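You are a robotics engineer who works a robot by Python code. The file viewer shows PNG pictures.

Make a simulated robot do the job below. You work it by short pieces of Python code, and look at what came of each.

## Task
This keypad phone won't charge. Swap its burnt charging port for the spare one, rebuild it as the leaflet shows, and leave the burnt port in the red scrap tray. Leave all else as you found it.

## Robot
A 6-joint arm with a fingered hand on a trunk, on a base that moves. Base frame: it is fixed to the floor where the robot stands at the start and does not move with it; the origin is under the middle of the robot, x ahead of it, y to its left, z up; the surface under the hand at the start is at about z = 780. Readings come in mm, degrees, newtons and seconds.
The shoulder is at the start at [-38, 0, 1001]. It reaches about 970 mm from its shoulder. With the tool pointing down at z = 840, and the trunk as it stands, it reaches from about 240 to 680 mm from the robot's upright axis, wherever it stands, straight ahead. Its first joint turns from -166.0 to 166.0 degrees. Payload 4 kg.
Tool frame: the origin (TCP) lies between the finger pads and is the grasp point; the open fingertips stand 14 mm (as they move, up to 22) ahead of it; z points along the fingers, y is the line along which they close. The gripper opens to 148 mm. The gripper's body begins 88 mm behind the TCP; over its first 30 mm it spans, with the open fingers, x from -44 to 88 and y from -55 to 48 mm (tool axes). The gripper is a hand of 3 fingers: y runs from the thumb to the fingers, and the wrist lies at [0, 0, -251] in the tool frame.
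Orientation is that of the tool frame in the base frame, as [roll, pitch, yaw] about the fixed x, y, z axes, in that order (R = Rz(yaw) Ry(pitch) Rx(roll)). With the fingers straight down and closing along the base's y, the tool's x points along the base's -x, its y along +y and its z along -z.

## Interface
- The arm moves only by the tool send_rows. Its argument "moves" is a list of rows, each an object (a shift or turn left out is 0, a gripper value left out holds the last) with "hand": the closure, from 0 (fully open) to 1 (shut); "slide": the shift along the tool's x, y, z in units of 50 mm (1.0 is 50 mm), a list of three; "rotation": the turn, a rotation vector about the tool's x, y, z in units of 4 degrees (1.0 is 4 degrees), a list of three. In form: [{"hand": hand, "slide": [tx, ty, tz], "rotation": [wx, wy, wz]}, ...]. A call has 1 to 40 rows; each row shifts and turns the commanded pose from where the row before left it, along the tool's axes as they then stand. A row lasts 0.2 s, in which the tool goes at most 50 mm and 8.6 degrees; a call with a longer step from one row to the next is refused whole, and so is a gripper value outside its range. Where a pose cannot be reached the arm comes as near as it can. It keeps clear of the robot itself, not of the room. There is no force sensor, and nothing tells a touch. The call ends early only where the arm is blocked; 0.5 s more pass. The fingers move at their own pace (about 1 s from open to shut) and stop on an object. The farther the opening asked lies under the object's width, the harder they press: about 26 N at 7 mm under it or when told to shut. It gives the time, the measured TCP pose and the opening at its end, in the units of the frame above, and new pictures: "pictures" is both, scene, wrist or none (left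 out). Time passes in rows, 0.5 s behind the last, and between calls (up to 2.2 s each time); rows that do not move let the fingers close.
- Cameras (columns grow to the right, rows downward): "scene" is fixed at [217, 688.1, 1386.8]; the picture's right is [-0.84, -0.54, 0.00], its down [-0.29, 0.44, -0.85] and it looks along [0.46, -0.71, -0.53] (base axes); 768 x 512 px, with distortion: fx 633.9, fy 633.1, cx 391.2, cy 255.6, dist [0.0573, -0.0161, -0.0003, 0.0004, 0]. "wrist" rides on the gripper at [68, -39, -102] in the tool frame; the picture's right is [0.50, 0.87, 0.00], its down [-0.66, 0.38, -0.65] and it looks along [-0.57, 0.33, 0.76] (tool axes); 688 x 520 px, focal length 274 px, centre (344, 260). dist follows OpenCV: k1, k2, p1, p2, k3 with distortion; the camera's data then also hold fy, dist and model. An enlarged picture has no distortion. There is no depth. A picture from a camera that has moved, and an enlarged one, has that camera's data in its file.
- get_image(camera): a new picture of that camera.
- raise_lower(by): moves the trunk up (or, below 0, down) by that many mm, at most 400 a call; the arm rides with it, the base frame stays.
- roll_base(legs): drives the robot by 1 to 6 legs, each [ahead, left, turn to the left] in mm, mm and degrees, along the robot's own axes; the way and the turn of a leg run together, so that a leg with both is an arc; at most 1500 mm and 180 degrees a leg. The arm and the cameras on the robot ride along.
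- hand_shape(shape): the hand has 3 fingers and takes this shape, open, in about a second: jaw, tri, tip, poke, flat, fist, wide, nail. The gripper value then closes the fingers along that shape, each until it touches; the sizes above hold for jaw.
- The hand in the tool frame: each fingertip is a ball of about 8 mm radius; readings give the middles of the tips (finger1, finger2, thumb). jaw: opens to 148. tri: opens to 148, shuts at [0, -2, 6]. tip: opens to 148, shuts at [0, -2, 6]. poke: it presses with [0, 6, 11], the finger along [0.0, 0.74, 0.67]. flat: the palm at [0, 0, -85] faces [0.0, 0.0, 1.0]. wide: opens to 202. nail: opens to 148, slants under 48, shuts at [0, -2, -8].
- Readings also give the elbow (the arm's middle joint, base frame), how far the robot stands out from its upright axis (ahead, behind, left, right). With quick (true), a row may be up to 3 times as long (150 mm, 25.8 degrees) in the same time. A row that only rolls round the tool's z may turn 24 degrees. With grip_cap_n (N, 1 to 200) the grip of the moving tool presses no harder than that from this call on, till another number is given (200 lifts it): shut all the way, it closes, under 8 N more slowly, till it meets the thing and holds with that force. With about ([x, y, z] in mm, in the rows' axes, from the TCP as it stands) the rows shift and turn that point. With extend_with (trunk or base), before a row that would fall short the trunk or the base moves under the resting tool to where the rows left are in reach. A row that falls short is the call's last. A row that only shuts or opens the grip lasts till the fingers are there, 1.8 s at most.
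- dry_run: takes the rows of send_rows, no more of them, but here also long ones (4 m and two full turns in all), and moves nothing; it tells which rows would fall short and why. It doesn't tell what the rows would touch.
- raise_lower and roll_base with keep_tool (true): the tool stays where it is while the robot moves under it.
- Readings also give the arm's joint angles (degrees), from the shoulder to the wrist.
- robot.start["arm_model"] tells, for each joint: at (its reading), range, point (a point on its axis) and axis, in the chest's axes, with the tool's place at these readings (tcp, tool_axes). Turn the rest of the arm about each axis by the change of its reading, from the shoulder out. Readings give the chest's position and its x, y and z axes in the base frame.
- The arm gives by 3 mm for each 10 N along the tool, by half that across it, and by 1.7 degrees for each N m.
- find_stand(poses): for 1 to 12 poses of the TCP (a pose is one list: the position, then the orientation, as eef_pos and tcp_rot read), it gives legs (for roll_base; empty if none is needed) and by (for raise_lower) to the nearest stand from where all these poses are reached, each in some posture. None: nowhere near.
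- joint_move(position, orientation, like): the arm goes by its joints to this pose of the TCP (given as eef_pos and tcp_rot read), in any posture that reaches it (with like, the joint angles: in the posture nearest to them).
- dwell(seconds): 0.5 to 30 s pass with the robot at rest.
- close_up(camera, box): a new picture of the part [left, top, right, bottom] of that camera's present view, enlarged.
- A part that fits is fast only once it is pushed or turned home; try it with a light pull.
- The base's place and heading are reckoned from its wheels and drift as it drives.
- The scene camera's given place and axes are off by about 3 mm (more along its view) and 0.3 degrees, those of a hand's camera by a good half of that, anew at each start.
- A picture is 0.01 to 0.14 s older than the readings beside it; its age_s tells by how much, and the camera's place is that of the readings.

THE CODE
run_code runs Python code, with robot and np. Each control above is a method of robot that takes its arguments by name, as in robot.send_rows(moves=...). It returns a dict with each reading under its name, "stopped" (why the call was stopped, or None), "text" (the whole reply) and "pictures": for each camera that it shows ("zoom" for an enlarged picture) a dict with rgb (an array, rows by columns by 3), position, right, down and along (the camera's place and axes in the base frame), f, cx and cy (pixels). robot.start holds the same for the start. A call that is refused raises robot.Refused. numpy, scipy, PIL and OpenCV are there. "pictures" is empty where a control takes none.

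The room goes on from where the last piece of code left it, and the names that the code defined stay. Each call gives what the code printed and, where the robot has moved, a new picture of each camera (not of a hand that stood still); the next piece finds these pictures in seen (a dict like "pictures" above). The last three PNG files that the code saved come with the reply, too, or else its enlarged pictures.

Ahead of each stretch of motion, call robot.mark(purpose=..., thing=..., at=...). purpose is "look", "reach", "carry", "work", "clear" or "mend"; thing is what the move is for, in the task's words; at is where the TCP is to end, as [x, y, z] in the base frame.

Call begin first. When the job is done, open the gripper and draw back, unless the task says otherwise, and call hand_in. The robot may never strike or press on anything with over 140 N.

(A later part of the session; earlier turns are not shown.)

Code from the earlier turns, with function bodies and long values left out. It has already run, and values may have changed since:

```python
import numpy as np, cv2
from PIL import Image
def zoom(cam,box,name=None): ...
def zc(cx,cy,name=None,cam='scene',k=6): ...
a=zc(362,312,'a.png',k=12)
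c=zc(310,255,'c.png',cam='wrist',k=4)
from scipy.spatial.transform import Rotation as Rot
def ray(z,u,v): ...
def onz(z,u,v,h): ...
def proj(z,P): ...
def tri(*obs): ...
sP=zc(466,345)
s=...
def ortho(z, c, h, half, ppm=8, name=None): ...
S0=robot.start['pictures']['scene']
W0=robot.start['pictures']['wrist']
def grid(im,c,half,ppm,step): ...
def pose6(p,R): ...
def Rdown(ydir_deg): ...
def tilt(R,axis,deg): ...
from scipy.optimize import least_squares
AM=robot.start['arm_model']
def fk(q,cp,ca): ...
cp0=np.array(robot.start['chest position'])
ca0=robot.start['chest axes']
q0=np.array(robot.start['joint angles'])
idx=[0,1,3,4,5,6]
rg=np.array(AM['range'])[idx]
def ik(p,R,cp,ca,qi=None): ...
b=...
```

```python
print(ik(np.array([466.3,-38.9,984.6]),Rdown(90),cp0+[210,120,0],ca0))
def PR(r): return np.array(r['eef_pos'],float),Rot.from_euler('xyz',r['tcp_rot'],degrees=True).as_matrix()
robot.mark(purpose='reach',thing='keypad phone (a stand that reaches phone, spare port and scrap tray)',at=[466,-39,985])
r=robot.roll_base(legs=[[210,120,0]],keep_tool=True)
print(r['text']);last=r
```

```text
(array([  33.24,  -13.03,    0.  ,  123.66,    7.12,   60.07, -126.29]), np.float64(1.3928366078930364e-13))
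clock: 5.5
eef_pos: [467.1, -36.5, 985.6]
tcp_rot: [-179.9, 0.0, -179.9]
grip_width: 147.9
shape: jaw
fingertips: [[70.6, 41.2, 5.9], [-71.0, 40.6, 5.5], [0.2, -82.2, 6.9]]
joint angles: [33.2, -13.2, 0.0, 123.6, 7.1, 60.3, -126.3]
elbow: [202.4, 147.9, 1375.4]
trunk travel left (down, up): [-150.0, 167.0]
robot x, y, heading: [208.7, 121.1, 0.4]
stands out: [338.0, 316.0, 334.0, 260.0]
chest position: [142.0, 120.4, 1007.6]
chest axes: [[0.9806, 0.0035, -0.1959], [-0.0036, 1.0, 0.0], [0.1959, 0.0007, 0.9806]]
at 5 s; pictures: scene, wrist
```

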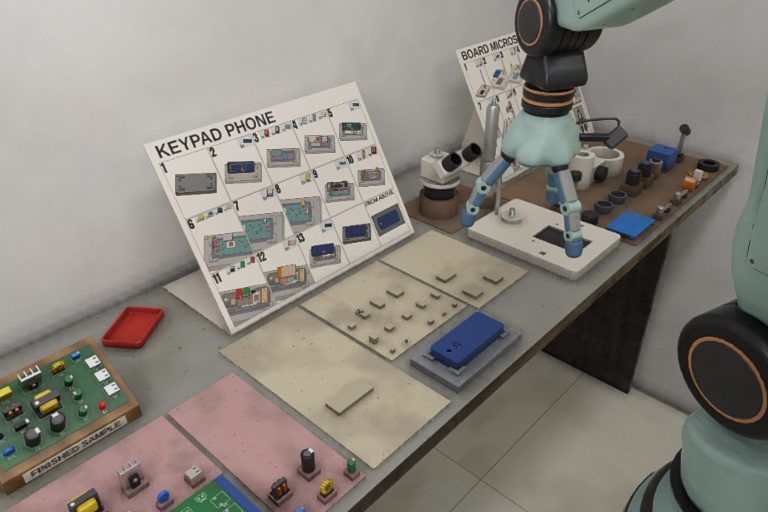

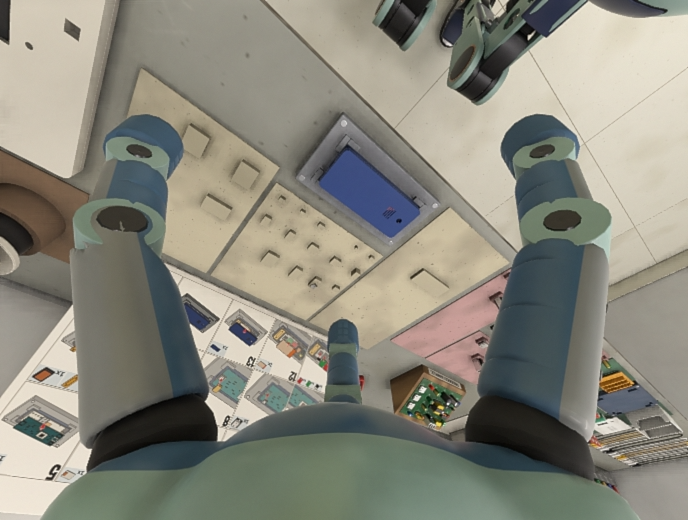

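```python
import pickle,time
from scipy.spatial.transform import Slerp
def meta(z): return {k:v for k,v in z.items() if k!='rgb'}
def mosaic(cam='wrist',k=4,box=None):
    W,H=(768,512) if cam=='scene' else (688,520)
    w=W//k;h=H//k
    x0,y0,x1,y1=box or (0,0,W,H)
    nx=int(np.ceil((x1-x0)/w));ny=int(np.ceil((y1-y0)/h))
    x0=min(x0,W-nx*w);y0=min(y0,H-ny*h)
    big=np.zeros((ny*H,nx*W,3),np.uint8);z0=None
    for j in range(ny):
        for i in range(nx):
            z=zoom(cam,[x0+i*w,y0+j*h,x0+(i+1)*w,y0+(j+1)*h])
            if z0 is None: z0=meta(z)
            assert abs(z['cx']+i*W-z0['cx'])<.3 and abs(z['cy']+j*H-z0['cy'])<.3,(meta(z),z0)
            big[j*H:(j+1)*H,i*W:(i+1)*W]=z['rgb']
    z0['rgb']=big;return z0
V={}
def snap(name,box=None,k=4):
    z=mosaic('wrist',k,box);z['read']={a:b for a,b in last.items() if a not in('pictures','text')};V[name]=z;return z
t=time.time();z=snap('v0',(0,0,516,390));print(time.time()-t,meta(z))
Image.fromarray(z['rgb']).resize((1032,780),Image.LANCZOS).save('a.png')
cmd=list(PR(last));hand=0.0
def plan(wps,start=None,h0=None,v=40,w=7.5,ease=True,n=None):
    # wps: list of (p,R,hand or None); one flowing path through them
    p,R=start or cmd;h=hand if h0 is None else h0
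    P=[np.array(p,float)];Rs=[R];Hs=[h];S=[0.]
    for wp in wps:
        q=np.array(wp[0],float);Q=Rs[-1] if wp[1] is None else wp[1];g=Hs[-1] if len(wp)<3 or wp[2] is None else wp[2]
        vv=wp[3] if len(wp)>3 else v
        d=max(np.linalg.norm(q-P[-1])/vv,np.degrees(Rot.from_matrix(Rs[-1].T@Q).magnitude())/w,abs(g-Hs[-1])*4,1e-3)
        P.append(q);Rs.append(Q);Hs.append(g);S.append(S[-1]+d)
    S=np.array(S);N=n or int(np.ceil(S[-1]+(1.5 if ease and S[-1]>1 else 0)))
    wt=np.ones(N)
    if ease and N>=4: wt[0]=wt[-1]=.4;wt[1]=wt[-2]=.85
    s=np.minimum(np.cumsum(wt)/wt.sum()*S[-1],S[-1])
    sl=Slerp(S,Rot.from_matrix(np.array(Rs)));P=np.array(P)
    return [(np.array([np.interp(x,S,P[:,i]) for i in range(3)]),sl(x).as_matrix(),float(np.interp(x,S,Hs))) for x in s]
def rows_of(path,start=None):
    p,R=start or cmd;rows=[]
    for q,Q,g in path:
        rows.append({'hand':round(float(np.clip(g,0,1)),4),'slide':[float(x) for x in R.T@(q-p)/50],'rotation':[float(x) for x in np.degrees(Rot.from_matrix(R.T@Q).as_rotvec())/4]});p,R=q,Q
    return rows
LOG=[]
def run(path,show=True,**kw):
    global last,cmd,hand
    r=robot.send_rows(moves=rows_of(path),**kw);last=r
    cmd=[path[-1][0].copy(),path[-1][1].copy()];hand=path[-1][2]
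    p,R=PR(r);LOG.append((cmd[0].copy(),cmd[1].copy(),hand,{a:b for a,b in r.items() if a not in('pictures','text')}))
    if show: print('t',r['clock'],'stop',r['stopped'],'cmd',cmd[0],'meas-cmd',p-cmd[0],'rot',np.degrees(Rot.from_matrix(R@cmd[1].T).as_rotvec()),'hand',round(hand,3),'w',r['grip_width'],r['fingertips'],'chest',r['chest position'])
    if r['stopped']: print(r['text'])
    return r
def go(*wps,v=40,w=7.5,n=None,**kw): return run(plan(list(wps),v=v,w=w,n=n),**kw)
for nm,p,R in [('port',[503,-25,795],Rdown(-9)),('spare',[690,40,795],Rdown(-9))]+[('tray%d'%t,[940,272,797],tilt(Rdown(5),(0.15,-1,0),t)) for t in (25,30,35)]:
    print(nm,robot.dry_run(moves=rows_of([(np.array(p,float),R,0.)]))['text'])
```

```text
4.48678731918335 {'position': array([ 397.8,  -76.1, 1087.8]), 'right': array([-0.5 ,  0.86,  0.  ]), 'down': array([0.65, 0.38, 0.65]), 'along': array([ 0.57,  0.33, -0.76]), 'f': 1096.8, 'cx': 1376.0, 'cy': 1040.0, 'age_s': 0.028, 'read': {'stopped': None, 'clock': 5.5, 'eef_pos': [467.1, -36.5, 985.6], 'tcp_rot': [-179.9, 0.0, -179.9], 'grip_width': 147.9, 'shape': 'jaw', 'fingertips': [[70.6, 41.2, 5.9], [-71.0, 40.6, 5.5], [0.2, -82.2, 6.9]], 'joint angles': [33.2, -13.2, 0.0, 123.6, 7.1, 60.3, -126.3], 'elbow': [202.4, 147.9, 1375.4], 'trunk travel left (down, up)': [-150.0, 167.0], 'robot x, y, heading': [208.7, 121.1, 0.4], 'stands out': [338.0, 316.0, 334.0, 260.0], 'chest position': [142.0, 120.4, 1007.6], 'chest axes': [[0.9806, 0.0035, -0.1959], [-0.0036, 1.0, 0.0], [0.1959, 0.0007, 0.9806]]}}
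port every row is in reach
fingertips at the last pose, as now bent (base frame): [[553.0, 39.0, 789.0], [531.0, -101.0, 789.0], [421.0, -12.0, 789.0]]
spare every row is in reach
fingertips at the last pose, as now bent (base frame): [[740.0, 104.0, 789.0], [718.0, -36.0, 789.0], [607.0, 53.0, 789.0]]
tray25 every row is in reach
fingertips at the last pose, as now bent (base frame): [[971.0, 347.0, 811.0], [984.0, 206.0, 807.0], [866.0, 267.0, 757.0]]
tray30 every row is in reach
fingertips at the last pose, as now bent (base frame): [[969.0, 347.0, 815.0], [983.0, 206.0, 810.0], [870.0, 268.0, 751.0]]
tray35 every row is in reach
fingertips at the last pose, as now bent (base frame): [[968.0, 346.0, 819.0], [982.0, 205.0, 813.0], [874.0, 268.0, 745.0]]
at 5 s; pictures: scene, wrist, a.png
```

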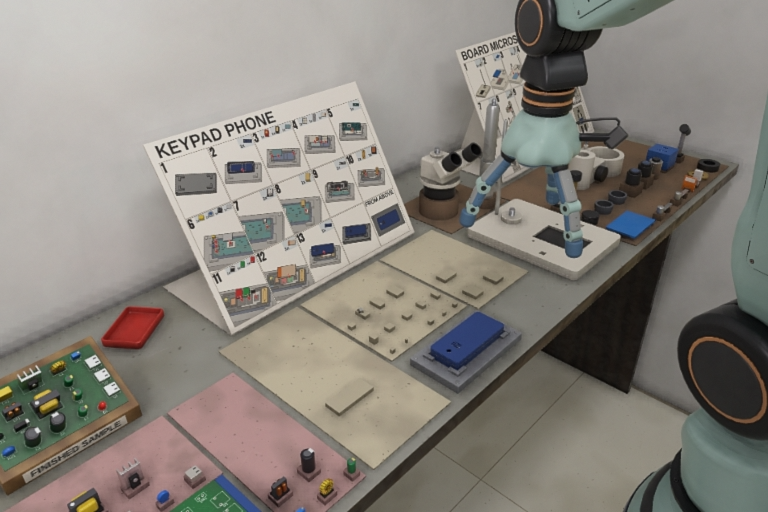

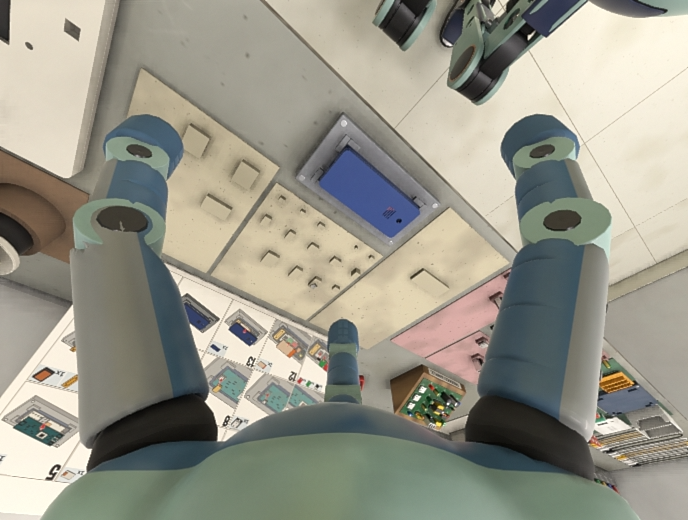

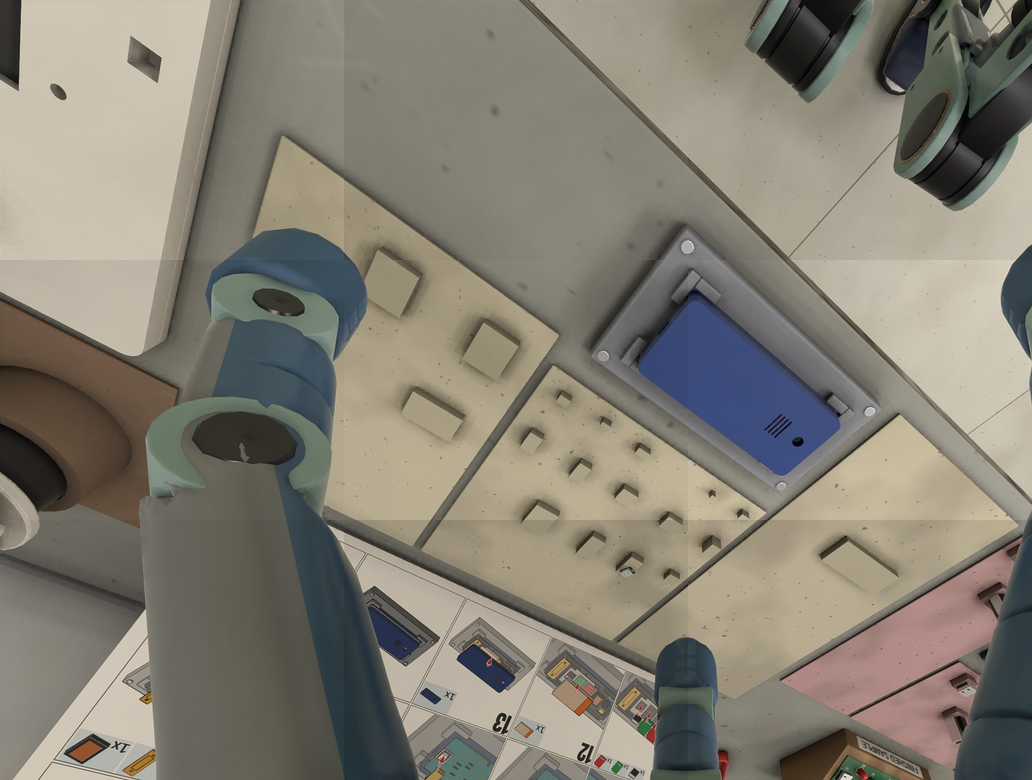

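```python
print(meta(seen['wrist']))
Rph=Rdown(-9.0);ey=Rph[:,1];ex=Rph[:,0]
C0=np.array([513.0,27.0,0])
tgt=C0+11*ey+[0,0,850]
robot.mark(purpose='reach',thing='back cover',at=list(tgt))
r=go((tgt,Rph,0.35),pictures='both')
print(r['joint angles'])
z=snap('v1');print(meta(z))
Image.fromarray(z['rgb']).resize((1376,1040),Image.LANCZOS).save('a.png')
```

```text
{'position': array([ 397.8,  -76.1, 1087.8]), 'right': array([-0.5 ,  0.86,  0.  ]), 'down': array([0.65, 0.38, 0.65]), 'along': array([ 0.57,  0.33, -0.76]), 'f': 274.2, 'cx': 344.0, 'cy': 260.0, 'age_s': 0.028}
t 8.7 stop None cmd [523.86  25.28 850.  ] meas-cmd [-2.06 -0.58  1.2 ] rot [0.15 0.28 0.1 ] hand 0.35 w 95.0 [[48.5, 27.9, 6.2], [-47.6, 28.5, 6.0], [0.4, -55.9, 6.1]] chest [142.2, 120.4, 1007.6]
[16.7, 3.0, 0.0, 129.3, 5.3, 37.2, -11.5]
{'position': array([494.4,  97.9, 952.5]), 'right': array([ 0.93,  0.36, -0.  ]), 'down': array([ 0.28, -0.71,  0.65]), 'along': array([ 0.23, -0.61, -0.76]), 'f': 1096.8, 'cx': 1376.0, 'cy': 1040.0, 'age_s': 0.016, 'read': {'stopped': None, 'clock': 8.7, 'eef_pos': [521.8, 24.7, 851.2], 'tcp_rot': [-179.7, -0.1, 81.1], 'grip_width': 95.0, 'shape': 'jaw', 'fingertips': [[48.5, 27.9, 6.2], [-47.6, 28.5, 6.0], [0.4, -55.9, 6.1]], 'joint angles': [16.7, 3.0, 0.0, 129.3, 5.3, 37.2, -11.5], 'elbow': [298.9, 104.1, 1356.0], "joints allow a turn about the tool's z of": [180.0, -160.0], 'trunk travel left (down, up)': [-150.0, 167.0], 'robot x, y, heading': [208.8, 121.2, 0.4], 'stands out': [371.0, 316.0, 334.0, 260.0], 'chest position': [142.2, 120.4, 1007.6], 'chest axes': [[0.9806, 0.0035, -0.1961], [-0.0036, 1.0, 0.0], [0.1961, 0.0007, 0.9806]]}}
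at 9 s; pictures: scene, wrist, a.png
```

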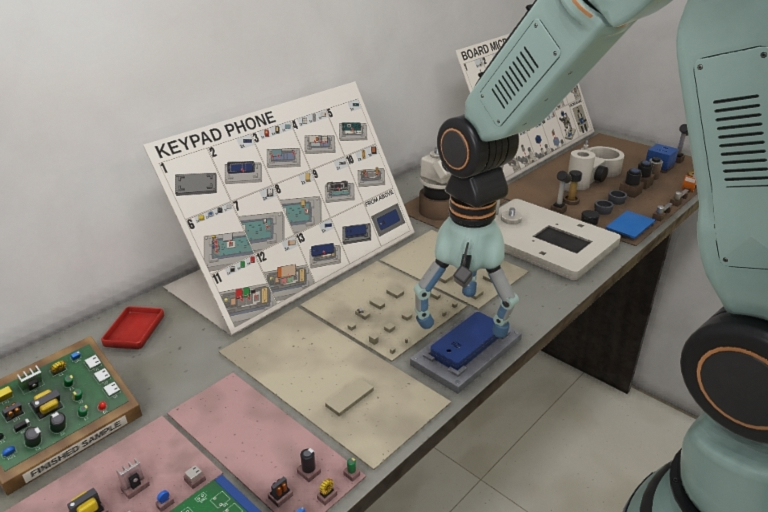

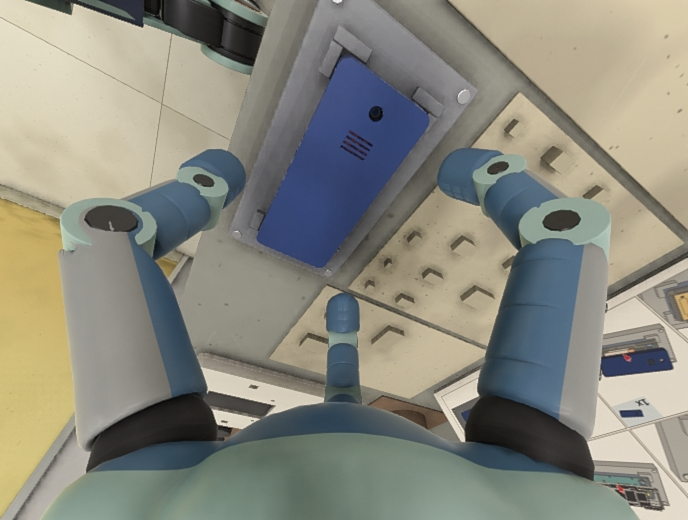

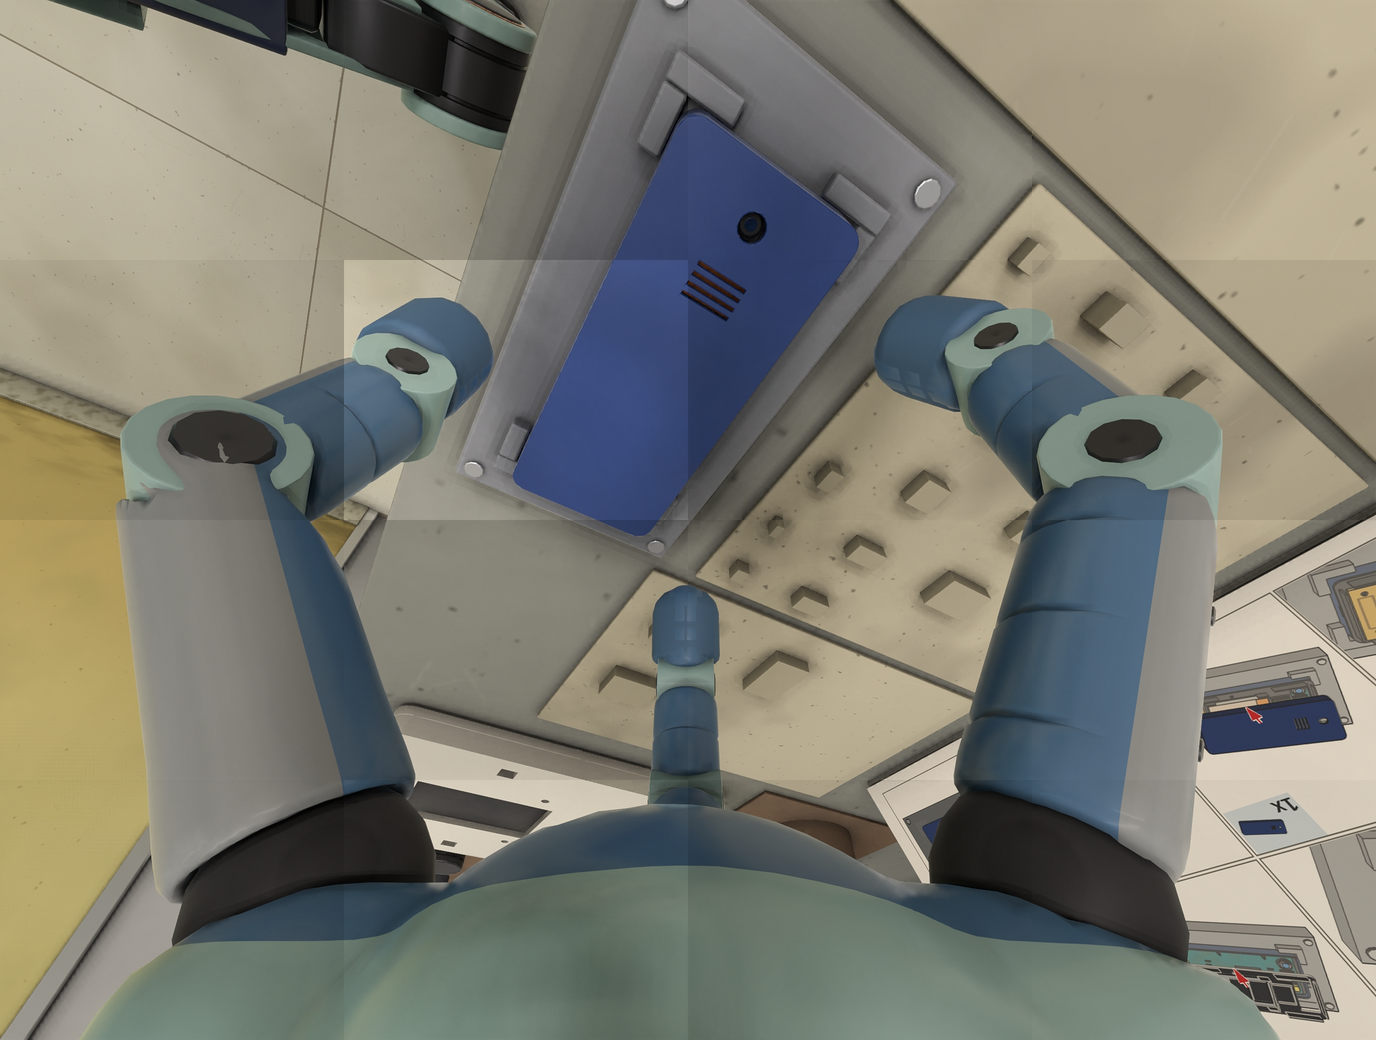

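```python
s3,s4=np.sqrt(3/7),np.sqrt(4/7);c30=np.sqrt(3)/2
Rtc=np.array([[.5,c30,0],[-s4*c30,s4*.5,-s3],[-s3*c30,s3*.5,s4]]).T
ptc=np.array([67.9,-39.2,-102.3])
def orthon(M):
    U,_,Vt=np.linalg.svd(M);return U@Vt
def camR(z): return orthon(np.stack([z['right'],z['down'],z['along']],1))
def toolpose(z):
    R=camR(z)@Rtc.T;return np.array(z['position'])-R@ptc,R
for k in V: print(k,toolpose(V[k])[0],Rot.from_matrix(toolpose(V[k])[1]).as_euler('xyz',degrees=True))
print(toolpose(W0)[0],Rot.from_matrix(toolpose(W0)[1]).as_euler('xyz',degrees=True))
SM=mosaic('scene',4,(192,128,576,512));V['s1']=SM
a=ortho(V['v0'],(620,0),779,(110,170),3);b=ortho(V['v1'],(620,0),779,(110,170),3);c=ortho(SM,(620,0),779,(110,170),3)
Image.fromarray(grid(a,(620,0),(110,170),3,20)).save('a.png');Image.fromarray(grid(b,(620,0),(110,170),3,20)).save('b.png');Image.fromarray(grid(c,(620,0),(110,170),3,20)).save('c.png')
```

```text
v0 [465.55 -36.59 985.52] [ 179.99    0.01 -179.76]
v1 [522.1   25.08 849.82] [-179.66   -0.12   81.14]
[466.34 -38.28 985.2 ] [-179.95    0.03 -179.99]
Traceback (most recent call last):
  File "code14", line 11, in <module>
    SM=mosaic('scene',4,(192,128,576,512));V['s1']=SM
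  File "code12", line 15, in mosaic
    assert abs(z['cx']+i*W-z0['cx'])<.3 and abs(z['cy']+j*H-z0['cy'])<.3,(meta(z),z0)
           ^^^^^^^^^^^^^^^^^^^^^^^^^^^^^^^^^^^^^^^^^^^^^^^^^^^^^^^^^^^^^
AssertionError: ({'position': array([ 217. ,  688.1, 1386.8]), 'right': array([-0.84, -0.54,  0.  ]), 'down': array([-0.29,  0.44, -0.85]), 'along': array([ 0.46, -0.71, -0.53]), 'f': 2538.1, 'cx': 30.2, 'cy': 510.3, 'age_s': 0.043}, {'position': array([ 217. ,  688.1, 1386.8]), 'right': array([-0.84, -0.54,  0.  ]), 'down': array([-0.29,  0.44, -0.85]), 'along': array([ 0.46, -0.71, -0.53]), 'f': 2538.1, 'cx': 795.2, 'cy': 510.3, 'age_s': 0.043})
at 9 s; pictures: 077_zoom.png, 078_zoom.png
```

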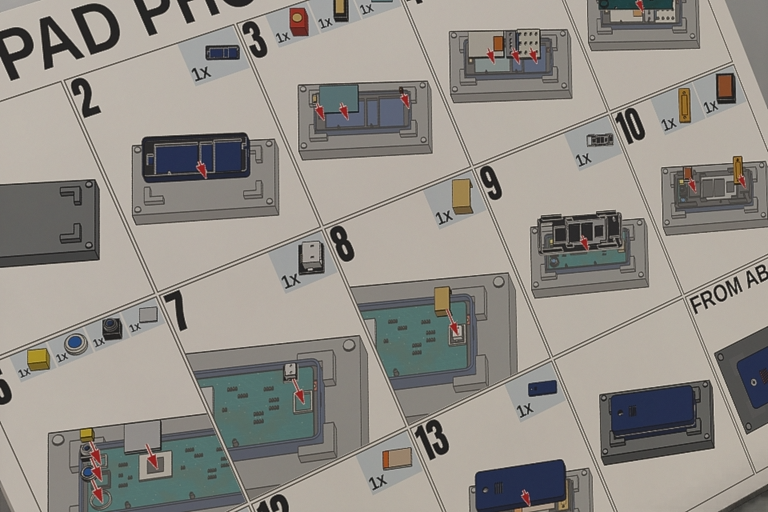

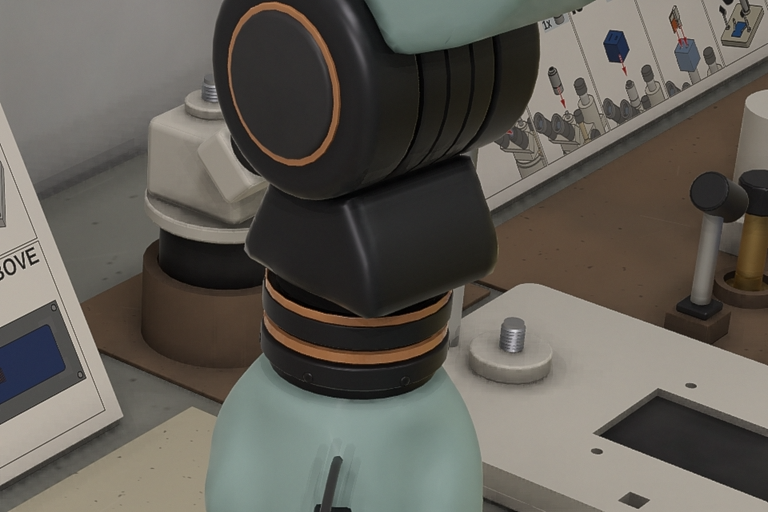

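```python
def smosaic(box=(256,213,576,470),k=5):
    W,H=768,512;w=W/k;h=H/k;f=633.9*k
    x0,y0,x1,y1=box;cx=(391.2-x0)*k;cy=(255.6-y0)*k
    big=np.zeros((int((y1-y0)*k),int((x1-x0)*k),3),np.uint8)
    for y in np.arange(y0-2,y1,h-4):
        for x in np.arange(x0-2,x1,w-4):
            xx=min(x,W-w);yy=min(y,H-h)
            z=zoom('scene',[xx,yy,xx+w,yy+h]);s=f/z['f']
            M=np.array([[s,0,cx-s*z['cx']],[0,s,cy-s*z['cy']]])
            t=cv2.warpAffine(z['rgb'],M,big.shape[1::-1],flags=cv2.INTER_CUBIC,borderMode=cv2.BORDER_REPLICATE)
            m=cv2.warpAffine(np.ones((H,W),np.uint8),M,big.shape[1::-1],flags=cv2.INTER_NEAREST)>0
            big[m]=t[m]
    o=meta(z);o.update(f=f,cx=cx,cy=cy,rgb=big);return o
SM=smosaic();V['s1']=SM
a=ortho(V['v0'],(620,0),779,(110,170),3);b=ortho(V['v1'],(620,0),779,(110,170),3);c=ortho(SM,(620,0),779,(110,170),3)
Image.fromarray(grid(a,(620,0),(110,170),3,20)).save('a.png');Image.fromarray(grid(b,(620,0),(110,170),3,20)).save('b.png');Image.fromarray(grid(c,(620,0),(110,170),3,20)).save('c.png')
```

```text
at 9 s; pictures: a.png, b.png, c.png
```

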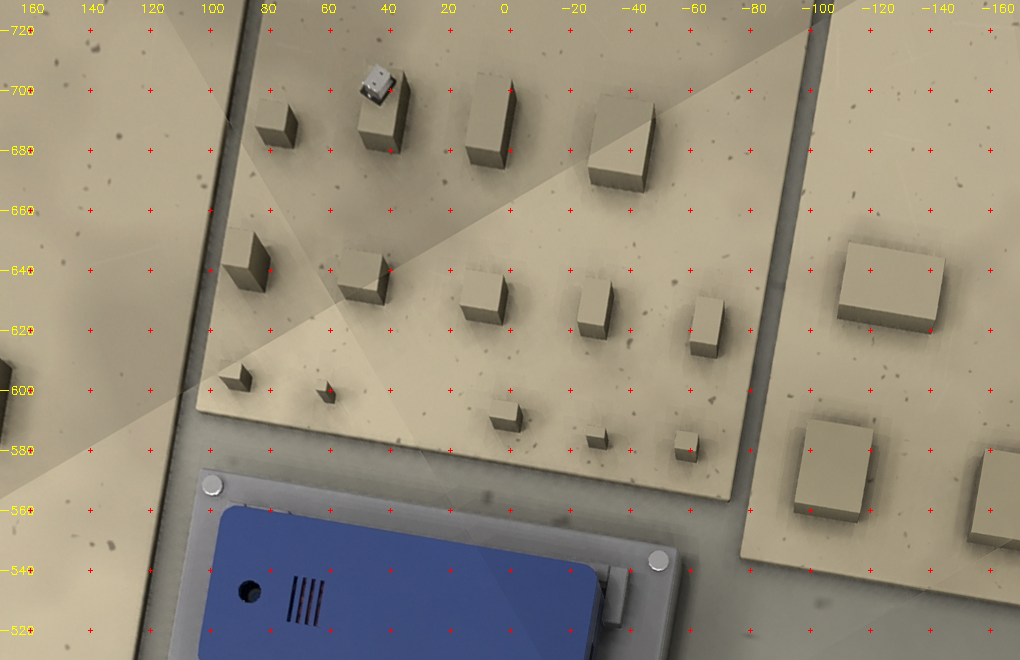

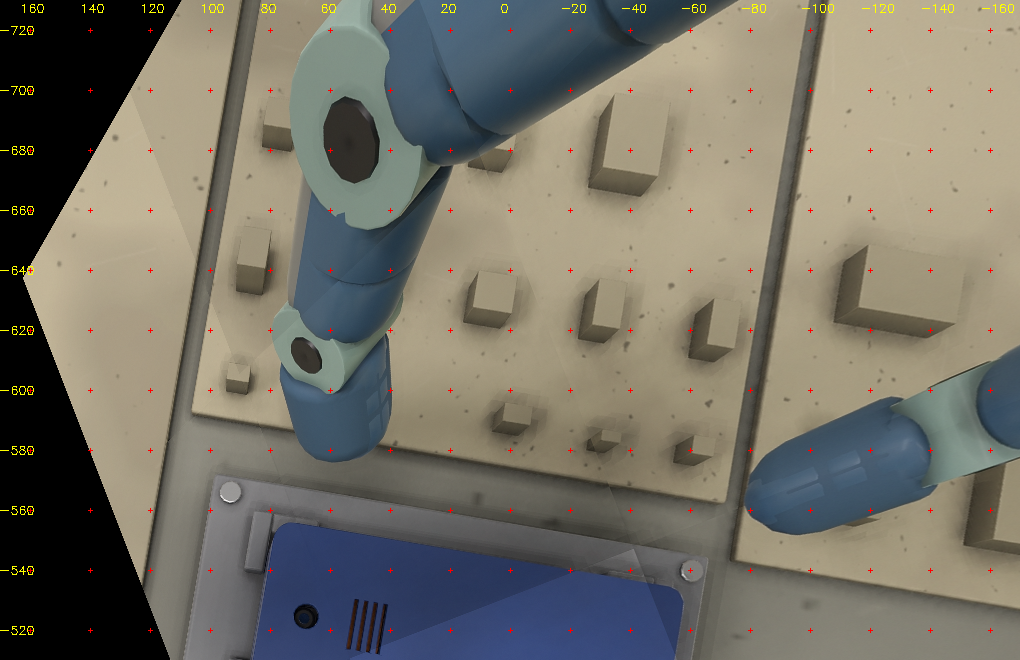

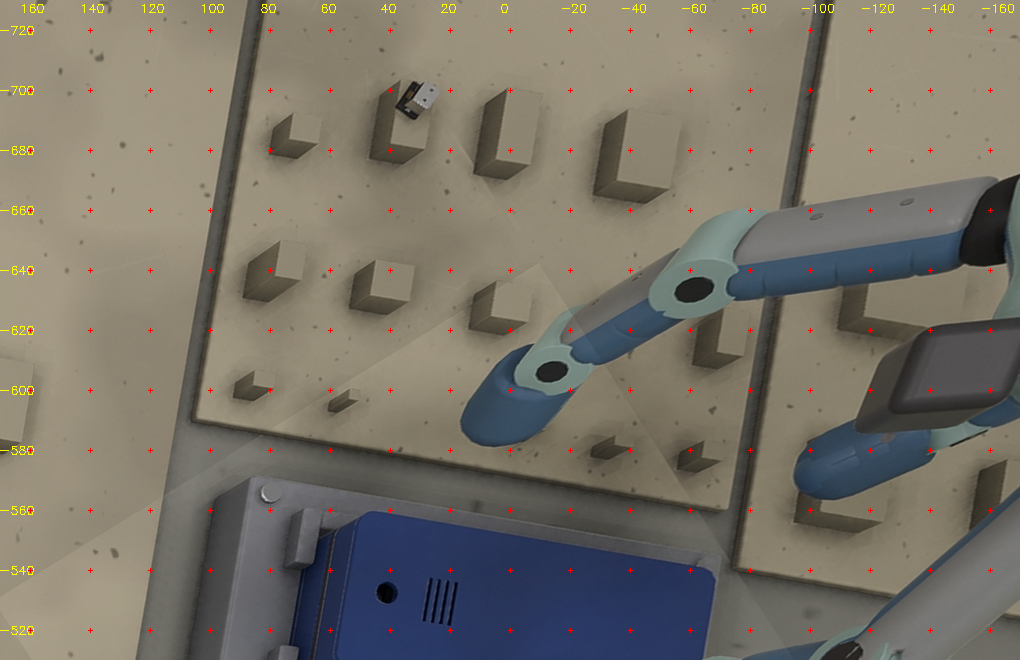

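```python
from scipy import ndimage as ndi
from scipy.spatial import cKDTree
def blobs(z,h=779.,c=(650,20),half=(170,260),ppm=4,thr=0.035):
    im=ortho(z,c,h,half,ppm).astype(np.float32)+1
    g=np.log(im.mean(2));d=cv2.GaussianBlur(g,(0,0),0.45*ppm)-cv2.GaussianBlur(g,(0,0),1.2*ppm)
    sm=cv2.medianBlur((im-1).astype(np.uint8),15).astype(np.float32)+1
    beige=(sm[...,0]/sm[...,2]>1.17)&(sm[...,0]/sm[...,1]<1.17)&(sm[...,0]/sm[...,2]<1.5)&(sm.mean(2)>60)
    gm=np.log(sm.mean(2));flat=(ndi.maximum_filter(gm,15)-ndi.minimum_filter(gm,15))<0.09
    ok=ndi.binary_erosion(beige,iterations=6)&flat
    mn=(d==ndi.minimum_filter(d,9))&(d<-thr)&ok
    out=[]
    for r,q in zip(*np.nonzero(mn)):
        if min(r,q)<6 or r>d.shape[0]-7 or q>d.shape[1]-7: continue
        w=np.clip(-d[r-5:r+6,q-5:q+6]+0.4*d[r,q],0,None);yy,xx=np.mgrid[-5:6,-5:6]
        rr=r+(w*yy).sum()/w.sum();qq=q+(w*xx).sum()/w.sum()
        out.append([c[0]+half[0]-rr/ppm,c[1]+half[1]-qq/ppm,h])
    out=np.array(out).reshape(-1,3);return out,proj(z,out) if len(out) else np.zeros((0,2))
def match(A,B,rad=7,tol=0.8):
    # A,B: xy point sets; shift vote then affine refit
    if len(A)<3 or len(B)<3: return np.zeros((0,2),int)
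    pr=np.array([(i,j) for i,l in enumerate(cKDTree(B[:,:2]).query_ball_point(A[:,:2],rad)) for j in l])
    if len(pr)<3: return np.zeros((0,2),int)
    D=B[pr[:,1],:2]-A[pr[:,0],:2];cnt=np.array([len(l) for l in cKDTree(D).query_ball_point(D,1.0)]);m=np.linalg.norm(D-D[cnt.argmax()],axis=1)<1.2
    X=np.c_[A[pr[:,0],:2]-A[:,:2].mean(0),np.ones(len(pr))]
    for _ in range(6):
        M=np.linalg.solve(X[m].T@X[m]+np.diag([500,500,0]),X[m].T@D[m]);m=np.linalg.norm(D-X@M,axis=1)<tol
    return pr[m]
def screw(z,P,rad=6,ppm=12):
    im=ortho(z,P[:2],P[2],rad,ppm).astype(np.float32).mean(2)
    if im.min()<1: return None
    bg=np.median(im);top=np.percentile(im,93)
    m=ndi.binary_fill_holes(ndi.binary_opening(im>bg+0.45*(top-bg),iterations=3));lab,n=ndi.label(m)
    if n==0: return None
    k=np.argmax(ndi.sum(m,lab,range(1,n+1)))+1;rr,qq=np.nonzero(lab==k);dia=2*np.sqrt(len(rr)/np.pi)/ppm
    if not 4.6<dia<6.6: return None
    Q=np.array([P[0]+rad-rr.mean()/ppm,P[1]+rad-qq.mean()/ppm,P[2]]);return Q,proj(z,Q)[0],dia
SC=np.array([[464,-38.5,791],[487.5,104.5,791],[561,92,791],[537.5,-50.5,791]],float)
BL={k:blobs(V[k]) for k in V}
for k in V: print(k,len(BL[k][0]),[None if (s:=screw(V[k],P)) is None else (s[0][:2].round(2).tolist(),round(s[2],1)) for P in SC])
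for a,b in [('v0','v1'),('v0','s1'),('v1','s1')]:
    m=match(BL[a][0],BL[b][0]);print(a,b,len(m),(BL[b][0][m[:,1]]-BL[a][0][m[:,0]]).mean(0),(BL[b][0][m[:,1]]-BL[a][0][m[:,0]]).std(0))
```

```text
v0 274 [([464.02, -37.84], np.float64(6.3)), ([488.25, 105.22], np.float64(6.4)), ([561.78, 92.77], np.float64(6.4)), ([537.64, -50.41], np.float64(6.5))]
v1 142 [([462.95, -37.33], np.float64(6.5)), None, ([561.15, 93.7], np.float64(6.3)), None]
s1 246 [None, ([489.86, 107.96], np.float64(6.5)), None, ([536.83, -52.72], np.float64(4.9))]
v0 v1 106 [-1.2   1.34  0.  ] [0.34 0.26 0.  ]
v0 s1 197 [-3.2  -0.67  0.  ] [0.56 0.66 0.  ]
v1 s1 89 [-2.35 -1.49  0.  ] [0.1  0.48 0.  ]
at 9 s; pictures: none, as the robot has not moved
```

```python
def screw(z,P,rad=6,ppm=12):
    im=ortho(z,P[:2],P[2],rad,ppm).astype(np.float32).mean(2)
    if (im<1).mean()>.02: return None
    bg=np.median(im);top=np.percentile(im,88)
    m=ndi.binary_fill_holes(ndi.binary_opening(im>bg+0.45*(top-bg),iterations=3));lab,n=ndi.label(m)
    if n==0: return None
    k=np.argmax(ndi.sum(m,lab,range(1,n+1)))+1;rr,qq=np.nonzero(lab==k);dia=2*np.sqrt(len(rr)/np.pi)/ppm
    ev=np.linalg.eigvalsh(np.cov(rr,qq))
    if not 5.9<dia<6.9 or ev[1]/ev[0]>1.3: return None
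    Q=np.array([P[0]+rad-rr.mean()/ppm,P[1]+rad-qq.mean()/ppm,P[2]]);return Q,proj(z,Q)[0],dia
rv=lambda x:Rot.from_rotvec(np.radians(x)).as_matrix()
CAL={'m':np.zeros(6),'s':np.zeros(6),'h':779.,'d':{}}
def setcam(z,p,R):
    o=dict(z);o.update(position=p,right=R[:,0],down=R[:,1],along=R[:,2]);return o
def isscene(z): return z['position'][2]>1380
def cc(z,cal=None,d=None):
    # corrected camera
    cal=cal or CAL
    if z.get('corr'): return z
    if isscene(z): o=setcam(z,np.array(z['position'])+cal['s'][:3],rv(cal['s'][3:])@camR(z))
    else:
        p,R=toolpose(z)
        if d is not None: p=p+d[:3];R=rv(d[3:])@R
        o=setcam(z,p+R@(ptc+cal['m'][:3]),R@rv(cal['m'][3:])@Rtc);o['tp']=p;o['tR']=R
    o['corr']=True;return o
LM=None;OBS={};SOBS={}
def addview(k,ref=False):
    global LM
    z=cc(V[k]);B,uv=blobs(z,CAL['h'])
    if LM is None: LM=B[:,:2].copy();OBS[k]=(np.arange(len(B)),uv)
    else:
        m=match(B,np.c_[LM,LM[:,0]]);OBS[k]=(m[:,1],uv[m[:,0]])
        if ref:
            far=cKDTree(LM).query(B[:,:2])[0]>3
            OBS[k]=(np.r_[OBS[k][0],len(LM)+np.arange(far.sum())],np.r_[OBS[k][1],uv[far]]);LM=np.r_[LM,B[far,:2]]
    SOBS[k]={} if isscene(z) else {i:s[1] for i,P in enumerate(SC) if (s:=screw(z,P)) is not None}
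    print(k,'blobs',len(B),'matched',len(OBS[k][0]),'screws',list(SOBS[k]))
def rays(z,uv):
    d=np.outer((uv[:,0]-z['cx'])/z['f'],z['right'])+np.outer((uv[:,1]-z['cy'])/z['f'],z['down'])+z['along'];return d/np.linalg.norm(d,axis=1)[:,None]
def back(z,uv,h):
    d=rays(z,np.atleast_2d(np.array(uv,float)));return z['position']+d*((h-z['position'][2])/d[:,2])[:,None]
EXTRA=[]  # lists of (view,u,v) of one fixed point each
def BA(sp=0.25,sr=0.05):
    global LM,SC
    ks=list(OBS);wk=[k for k in ks if not isscene(V[k])];MV={k:meta(V[k]) for k in ks}
    def unpack(x):
        return {'m':x[:6],'s':x[6:12],'h':x[12],'hs':x[13],'d':{k:x[14+6*i:20+6*i] for i,k in enumerate(wk)}}
    def f(x,ret=False):
        c=unpack(x);Z={k:cc(MV[k],c,c['d'].get(k)) for k in ks}
        S=np.zeros((len(LM),2));Wt=np.zeros(len(LM));pts={}
        for k in ks:
            if len(OBS[k][0])==0: continue
            P=back(Z[k],OBS[k][1],c['h']);dv=P-Z[k]['position'];dist=np.linalg.norm(dv,axis=1);sg=0.05+0.3*dist/Z[k]['f']*dist/abs(dv[:,2])
            pts[k]=(P[:,:2],sg);np.add.at(S,OBS[k][0],P[:,:2]/sg[:,None]**2);np.add.at(Wt,OBS[k][0],1/sg**2)
        L=np.where(Wt[:,None]>0,S/np.maximum(Wt,1e-9)[:,None],LM);res=[];st={}
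        for k in pts:
            e=(pts[k][0]-L[OBS[k][0]]);st[k]=np.sqrt((e**2).mean());e=e/pts[k][1][:,None];res.append((e/(1+(e/2)**2)**.25).ravel())
        sc=SC.copy()
        for i in range(4):
            Q=np.array([back(Z[k],SOBS[k][i],c['hs'])[0] for k in ks if i in SOBS[k]])
            if len(Q): sc[i]=Q.mean(0);res.append(((Q-sc[i])[:,:2]/0.1).ravel())
        for ob in EXTRA:
            p,e=tri(*[(Z[k],u,v) for k,u,v in ob]);res.append(e/0.15)
        res+= [x[:3]/1.2,x[3:6]/0.15,x[6:9]/4,x[9:12]/0.4,[(x[12]-780)/10,(x[13]-791)/10]]+[np.r_[d[:3]/sp,d[3:]/sr] for d in c['d'].values()]
        if ret: return c,L,sc,st
        return np.concatenate(res)
    x0=np.r_[CAL['m'],CAL['s'],CAL['h'],CAL.get('hs',791),np.concatenate([CAL['d'].get(k,np.zeros(6)) for k in wk])]
    s=least_squares(f,x0,diff_step=None,x_scale=1.0,max_nfev=30);c,LM,SC,st=f(s.x,True);CAL.update(c)
    sd=np.sqrt(np.diag(np.linalg.inv(s.jac.T@s.jac)))
    print('mount',c['m'],'+-',sd[:6]);print('scene',c['s'],'h',round(c['h'],2),'+-',round(sd[12],2),'hs',round(c['hs'],2))
    for k in ks: print(' ',k,round(st.get(k,0),3),c['d'].get(k))
    print(SC)
def CV(k): return cc(V[k],CAL,CAL['d'].get(k))
for k in ['v0','v1','s1']: addview(k,True)
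BA()
```

```text
v0 blobs 274 matched 274 screws [0, 1, 2, 3]
v1 blobs 142 matched 141 screws [0, 2, 3]
s1 blobs 245 matched 365 screws []
mount [-0.03  0.52  0.05 -0.11 -0.06 -0.03] +- [0.38 0.37 1.14 0.04 0.04 0.12]
scene [ 0.59  3.01  0.51 -0.1  -0.03  0.11] h 779.81 +- 1.3 hs 791.97
  v0 0.024 [-0.02  0.01 -0.06 -0.03  0.03 -0.  ]
  v1 0.02 [ 0.01 -0.02  0.05 -0.04 -0.04  0.01]
  s1 0.015 None
[[464.02 -36.98 791.97]
 [488.13 105.79 791.97]
 [561.56  93.41 791.97]
 [537.47 -49.43 791.97]]
at 9 s; pictures: none, as the robot has not moved
```

```python
def frame():
    global O,ex,ey,Rph,ANG
    O=np.r_[SC[:,:2].mean(0),0];d=SC[1]-SC[0]+SC[2]-SC[3];ANG=np.degrees(np.arctan2(d[1],d[0]))-90;Rph=Rdown(ANG);ex=Rph[:,0];ey=Rph[:,1]
frame();print(O,ANG)
ez=np.array([0,0,1.])
def W(u,v,z): return O+u*ex+v*ey+z*ez
def U(p): p=np.array(p)-O;return np.array([p@ex,p@ey,p[...,2]]).T
def pview(z,org,a,b,ar,br,ppm,step=5,lab=True):
    # columns run along a from ar[0] to ar[1], rows along b from br[0] to br[1]
    sa=np.sign(ar[1]-ar[0]);sb=np.sign(br[1]-br[0])
    A=ar[0]+sa*np.arange(int(abs(ar[1]-ar[0])*ppm))/ppm;B=br[0]+sb*np.arange(int(abs(br[1]-br[0])*ppm))/ppm
    P=org+A[None,:,None]*a+B[:,None,None]*b
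    uv=proj(z,P.reshape(-1,3)).reshape(len(B),len(A),2).astype(np.float32)
    im=cv2.remap(z['rgb'],uv[...,0],uv[...,1],cv2.INTER_CUBIC)
    if lab:
        As=np.arange(np.ceil(min(ar)/step)*step,max(ar)+1e-6,step);Bs=np.arange(np.ceil(min(br)/step)*step,max(br)+1e-6,step)
        for x in As:
            q=int(round(abs(x-ar[0])*ppm));cv2.putText(im,'%g'%x,(q-8,11),0,.36,(255,255,0),1)
            for y in Bs: cv2.drawMarker(im,(q,int(round(abs(y-br[0])*ppm))),(255,40,40),cv2.MARKER_CROSS,3,1)
        for y in Bs: cv2.putText(im,'%g'%y,(1,int(round(abs(y-br[0])*ppm))+4),0,.36,(255,255,0),1)
    return im
def top(z,h,ur=(70,-70),vr=(35,-35),ppm=8,step=5,lab=True): return pview(cc(z),W(0,0,h),ex,ey,ur,vr,ppm,step,lab)
def side(z,v,ur=(70,-70),zr=(815,785),ppm=8,step=5): return pview(cc(z),W(0,v,0),ex,ez,ur,zr,ppm,step)
def endv(z,u,vr=(35,-35),zr=(815,785),ppm=8,step=5): return pview(cc(z),W(u,0,0),ey,ez,vr,zr,ppm,step)
def save(im,name,gain=1.0,gamma=1.0):
    im=np.clip(255*(im/255.*gain)**gamma,0,255).astype(np.uint8);Image.fromarray(im).save(name)
def sweep(za,zb,ur,vr,hs,ppm=8):
    out=[]
    for h in hs:
        a,b=[cv2.GaussianBlur(top(z,h,ur,vr,ppm,lab=False).astype(np.float32).mean(2),(0,0),1) for z in (za,zb)]
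        a=a-cv2.GaussianBlur(a,(0,0),ppm);b=b-cv2.GaussianBlur(b,(0,0),ppm);out.append((a*b).sum()/np.sqrt((a*a).sum()*(b*b).sum()))
    i=int(np.argmax(out));return round(float(hs[i]),2),round(float(out[i]),2)
hs=np.arange(803,813,.1)
print(sweep(CV('v0'),CV('v1'),(50,20),(10,-10),hs),sweep(CV('v0'),CV('s1'),(50,20),(10,-10),hs))
hc=sweep(CV('v0'),CV('v1'),(50,20),(10,-10),hs)[0]
save(np.vstack([top(CV('v0'),hc),top(CV('v1'),hc)]),'a.png')
sP2=cc(sP)
save(np.vstack([side(sP2,-25),side(CV('v0'),-25)]),'b.png',1.5,.8)
save(endv(sP2,58,ppm=14),'c.png',1.5,.8)
```

```text
[512.8  28.2   0. ] -9.580445799446707
(808.1, 0.91) (808.1, 0.94)
at 9 s; pictures: a.png, b.png, c.png
```

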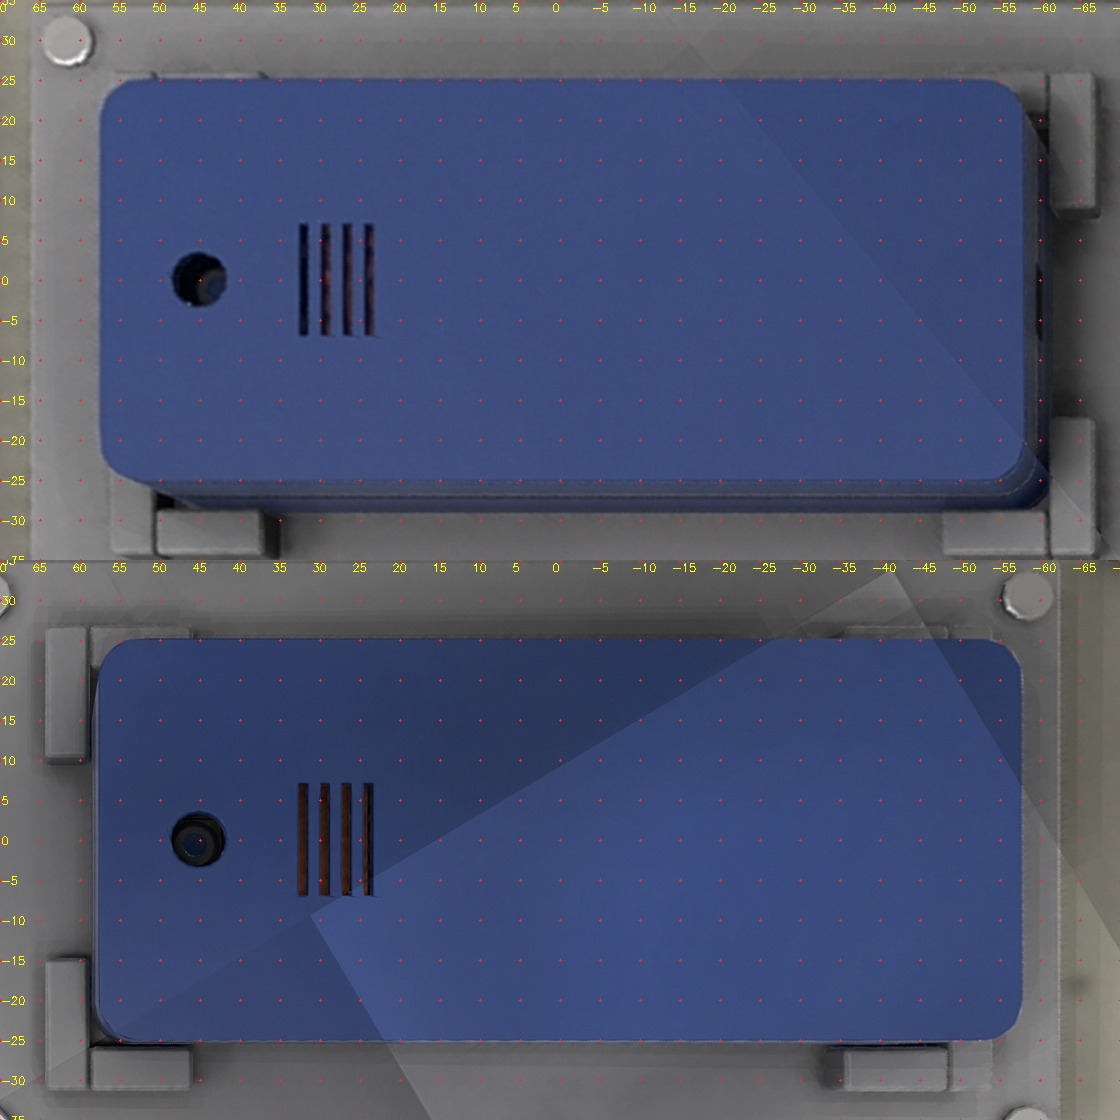

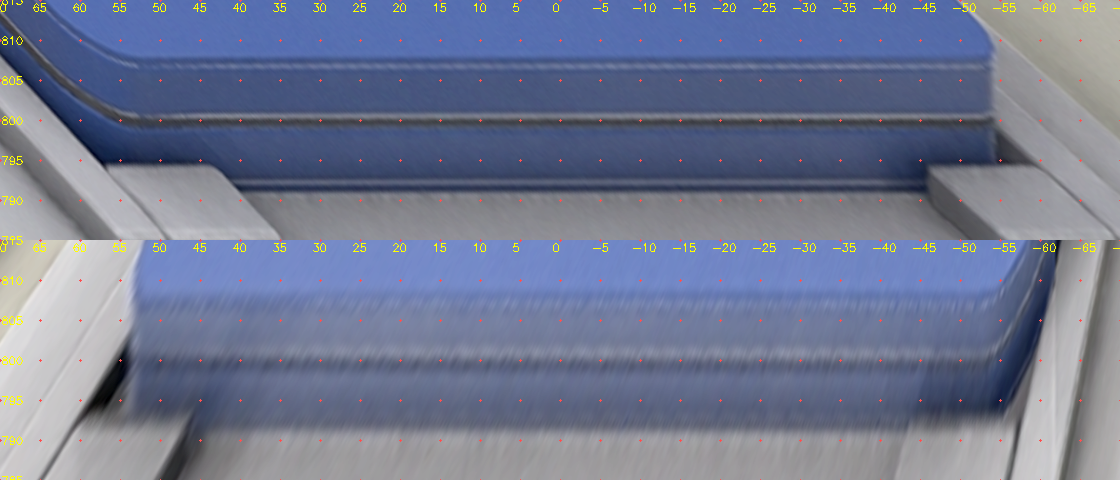

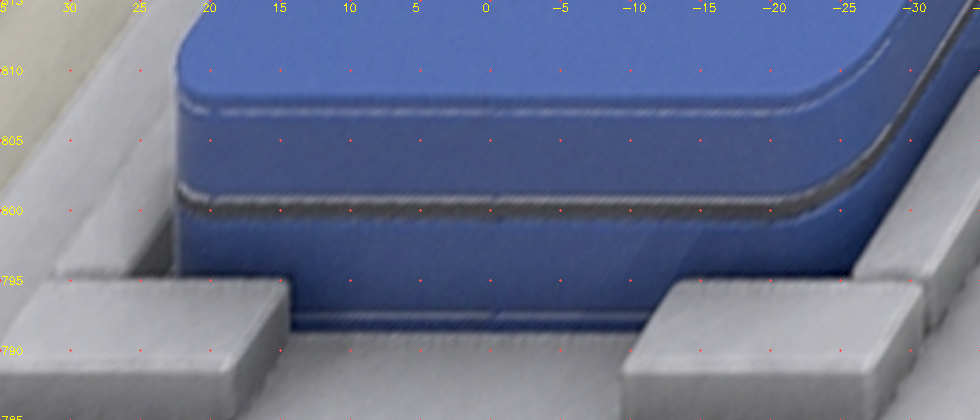

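```python
def drawball(z,im,P,r=8,col=(255,255,0)):
    d=P-z['position'];L=np.linalg.norm(d);d/=L;a=np.cross(d,[0.3,0.2,1]);a/=np.linalg.norm(a);b=np.cross(d,a)
    t=np.linspace(0,2*np.pi,80)[:,None];pts=proj(z,P-d*r*r/L+r*np.sqrt(1-(r/L)**2)*(np.cos(t)*a+np.sin(t)*b))
    cv2.polylines(im,[np.round(pts*8).astype(np.int32)],True,col,1,cv2.LINE_AA,3);cv2.drawMarker(im,tuple(np.round(proj(z,P)[0]).astype(int)),col,cv2.MARKER_CROSS,6,1)
def crop(z,im,P,half,size=380):
    u,v=proj(z,P)[0];s=half*z['f']/((P-z['position'])@z['along'])
    k=size/(2*s);M=np.array([[k,0,size/2-k*u],[0,k,size/2-k*v]]);return cv2.warpAffine(im,M,(size,size),flags=cv2.INTER_CUBIC)
def tipsW(k):
    z=CV(k);return [z['tp']+z['tR']@np.array(t) for t in V[k]['read']['fingertips']]
rowsim=[]
for k in ['v1','s1']:
    z=CV(k);im=z['rgb'].copy()
    for P in tipsW('v1'): drawball(z,im,P)
    rowsim.append(np.hstack([crop(z,im,P,22) for P in tipsW('v1')]))
save(np.vstack(rowsim),'a.png')
```

```text
at 9 s; pictures: a.png
```

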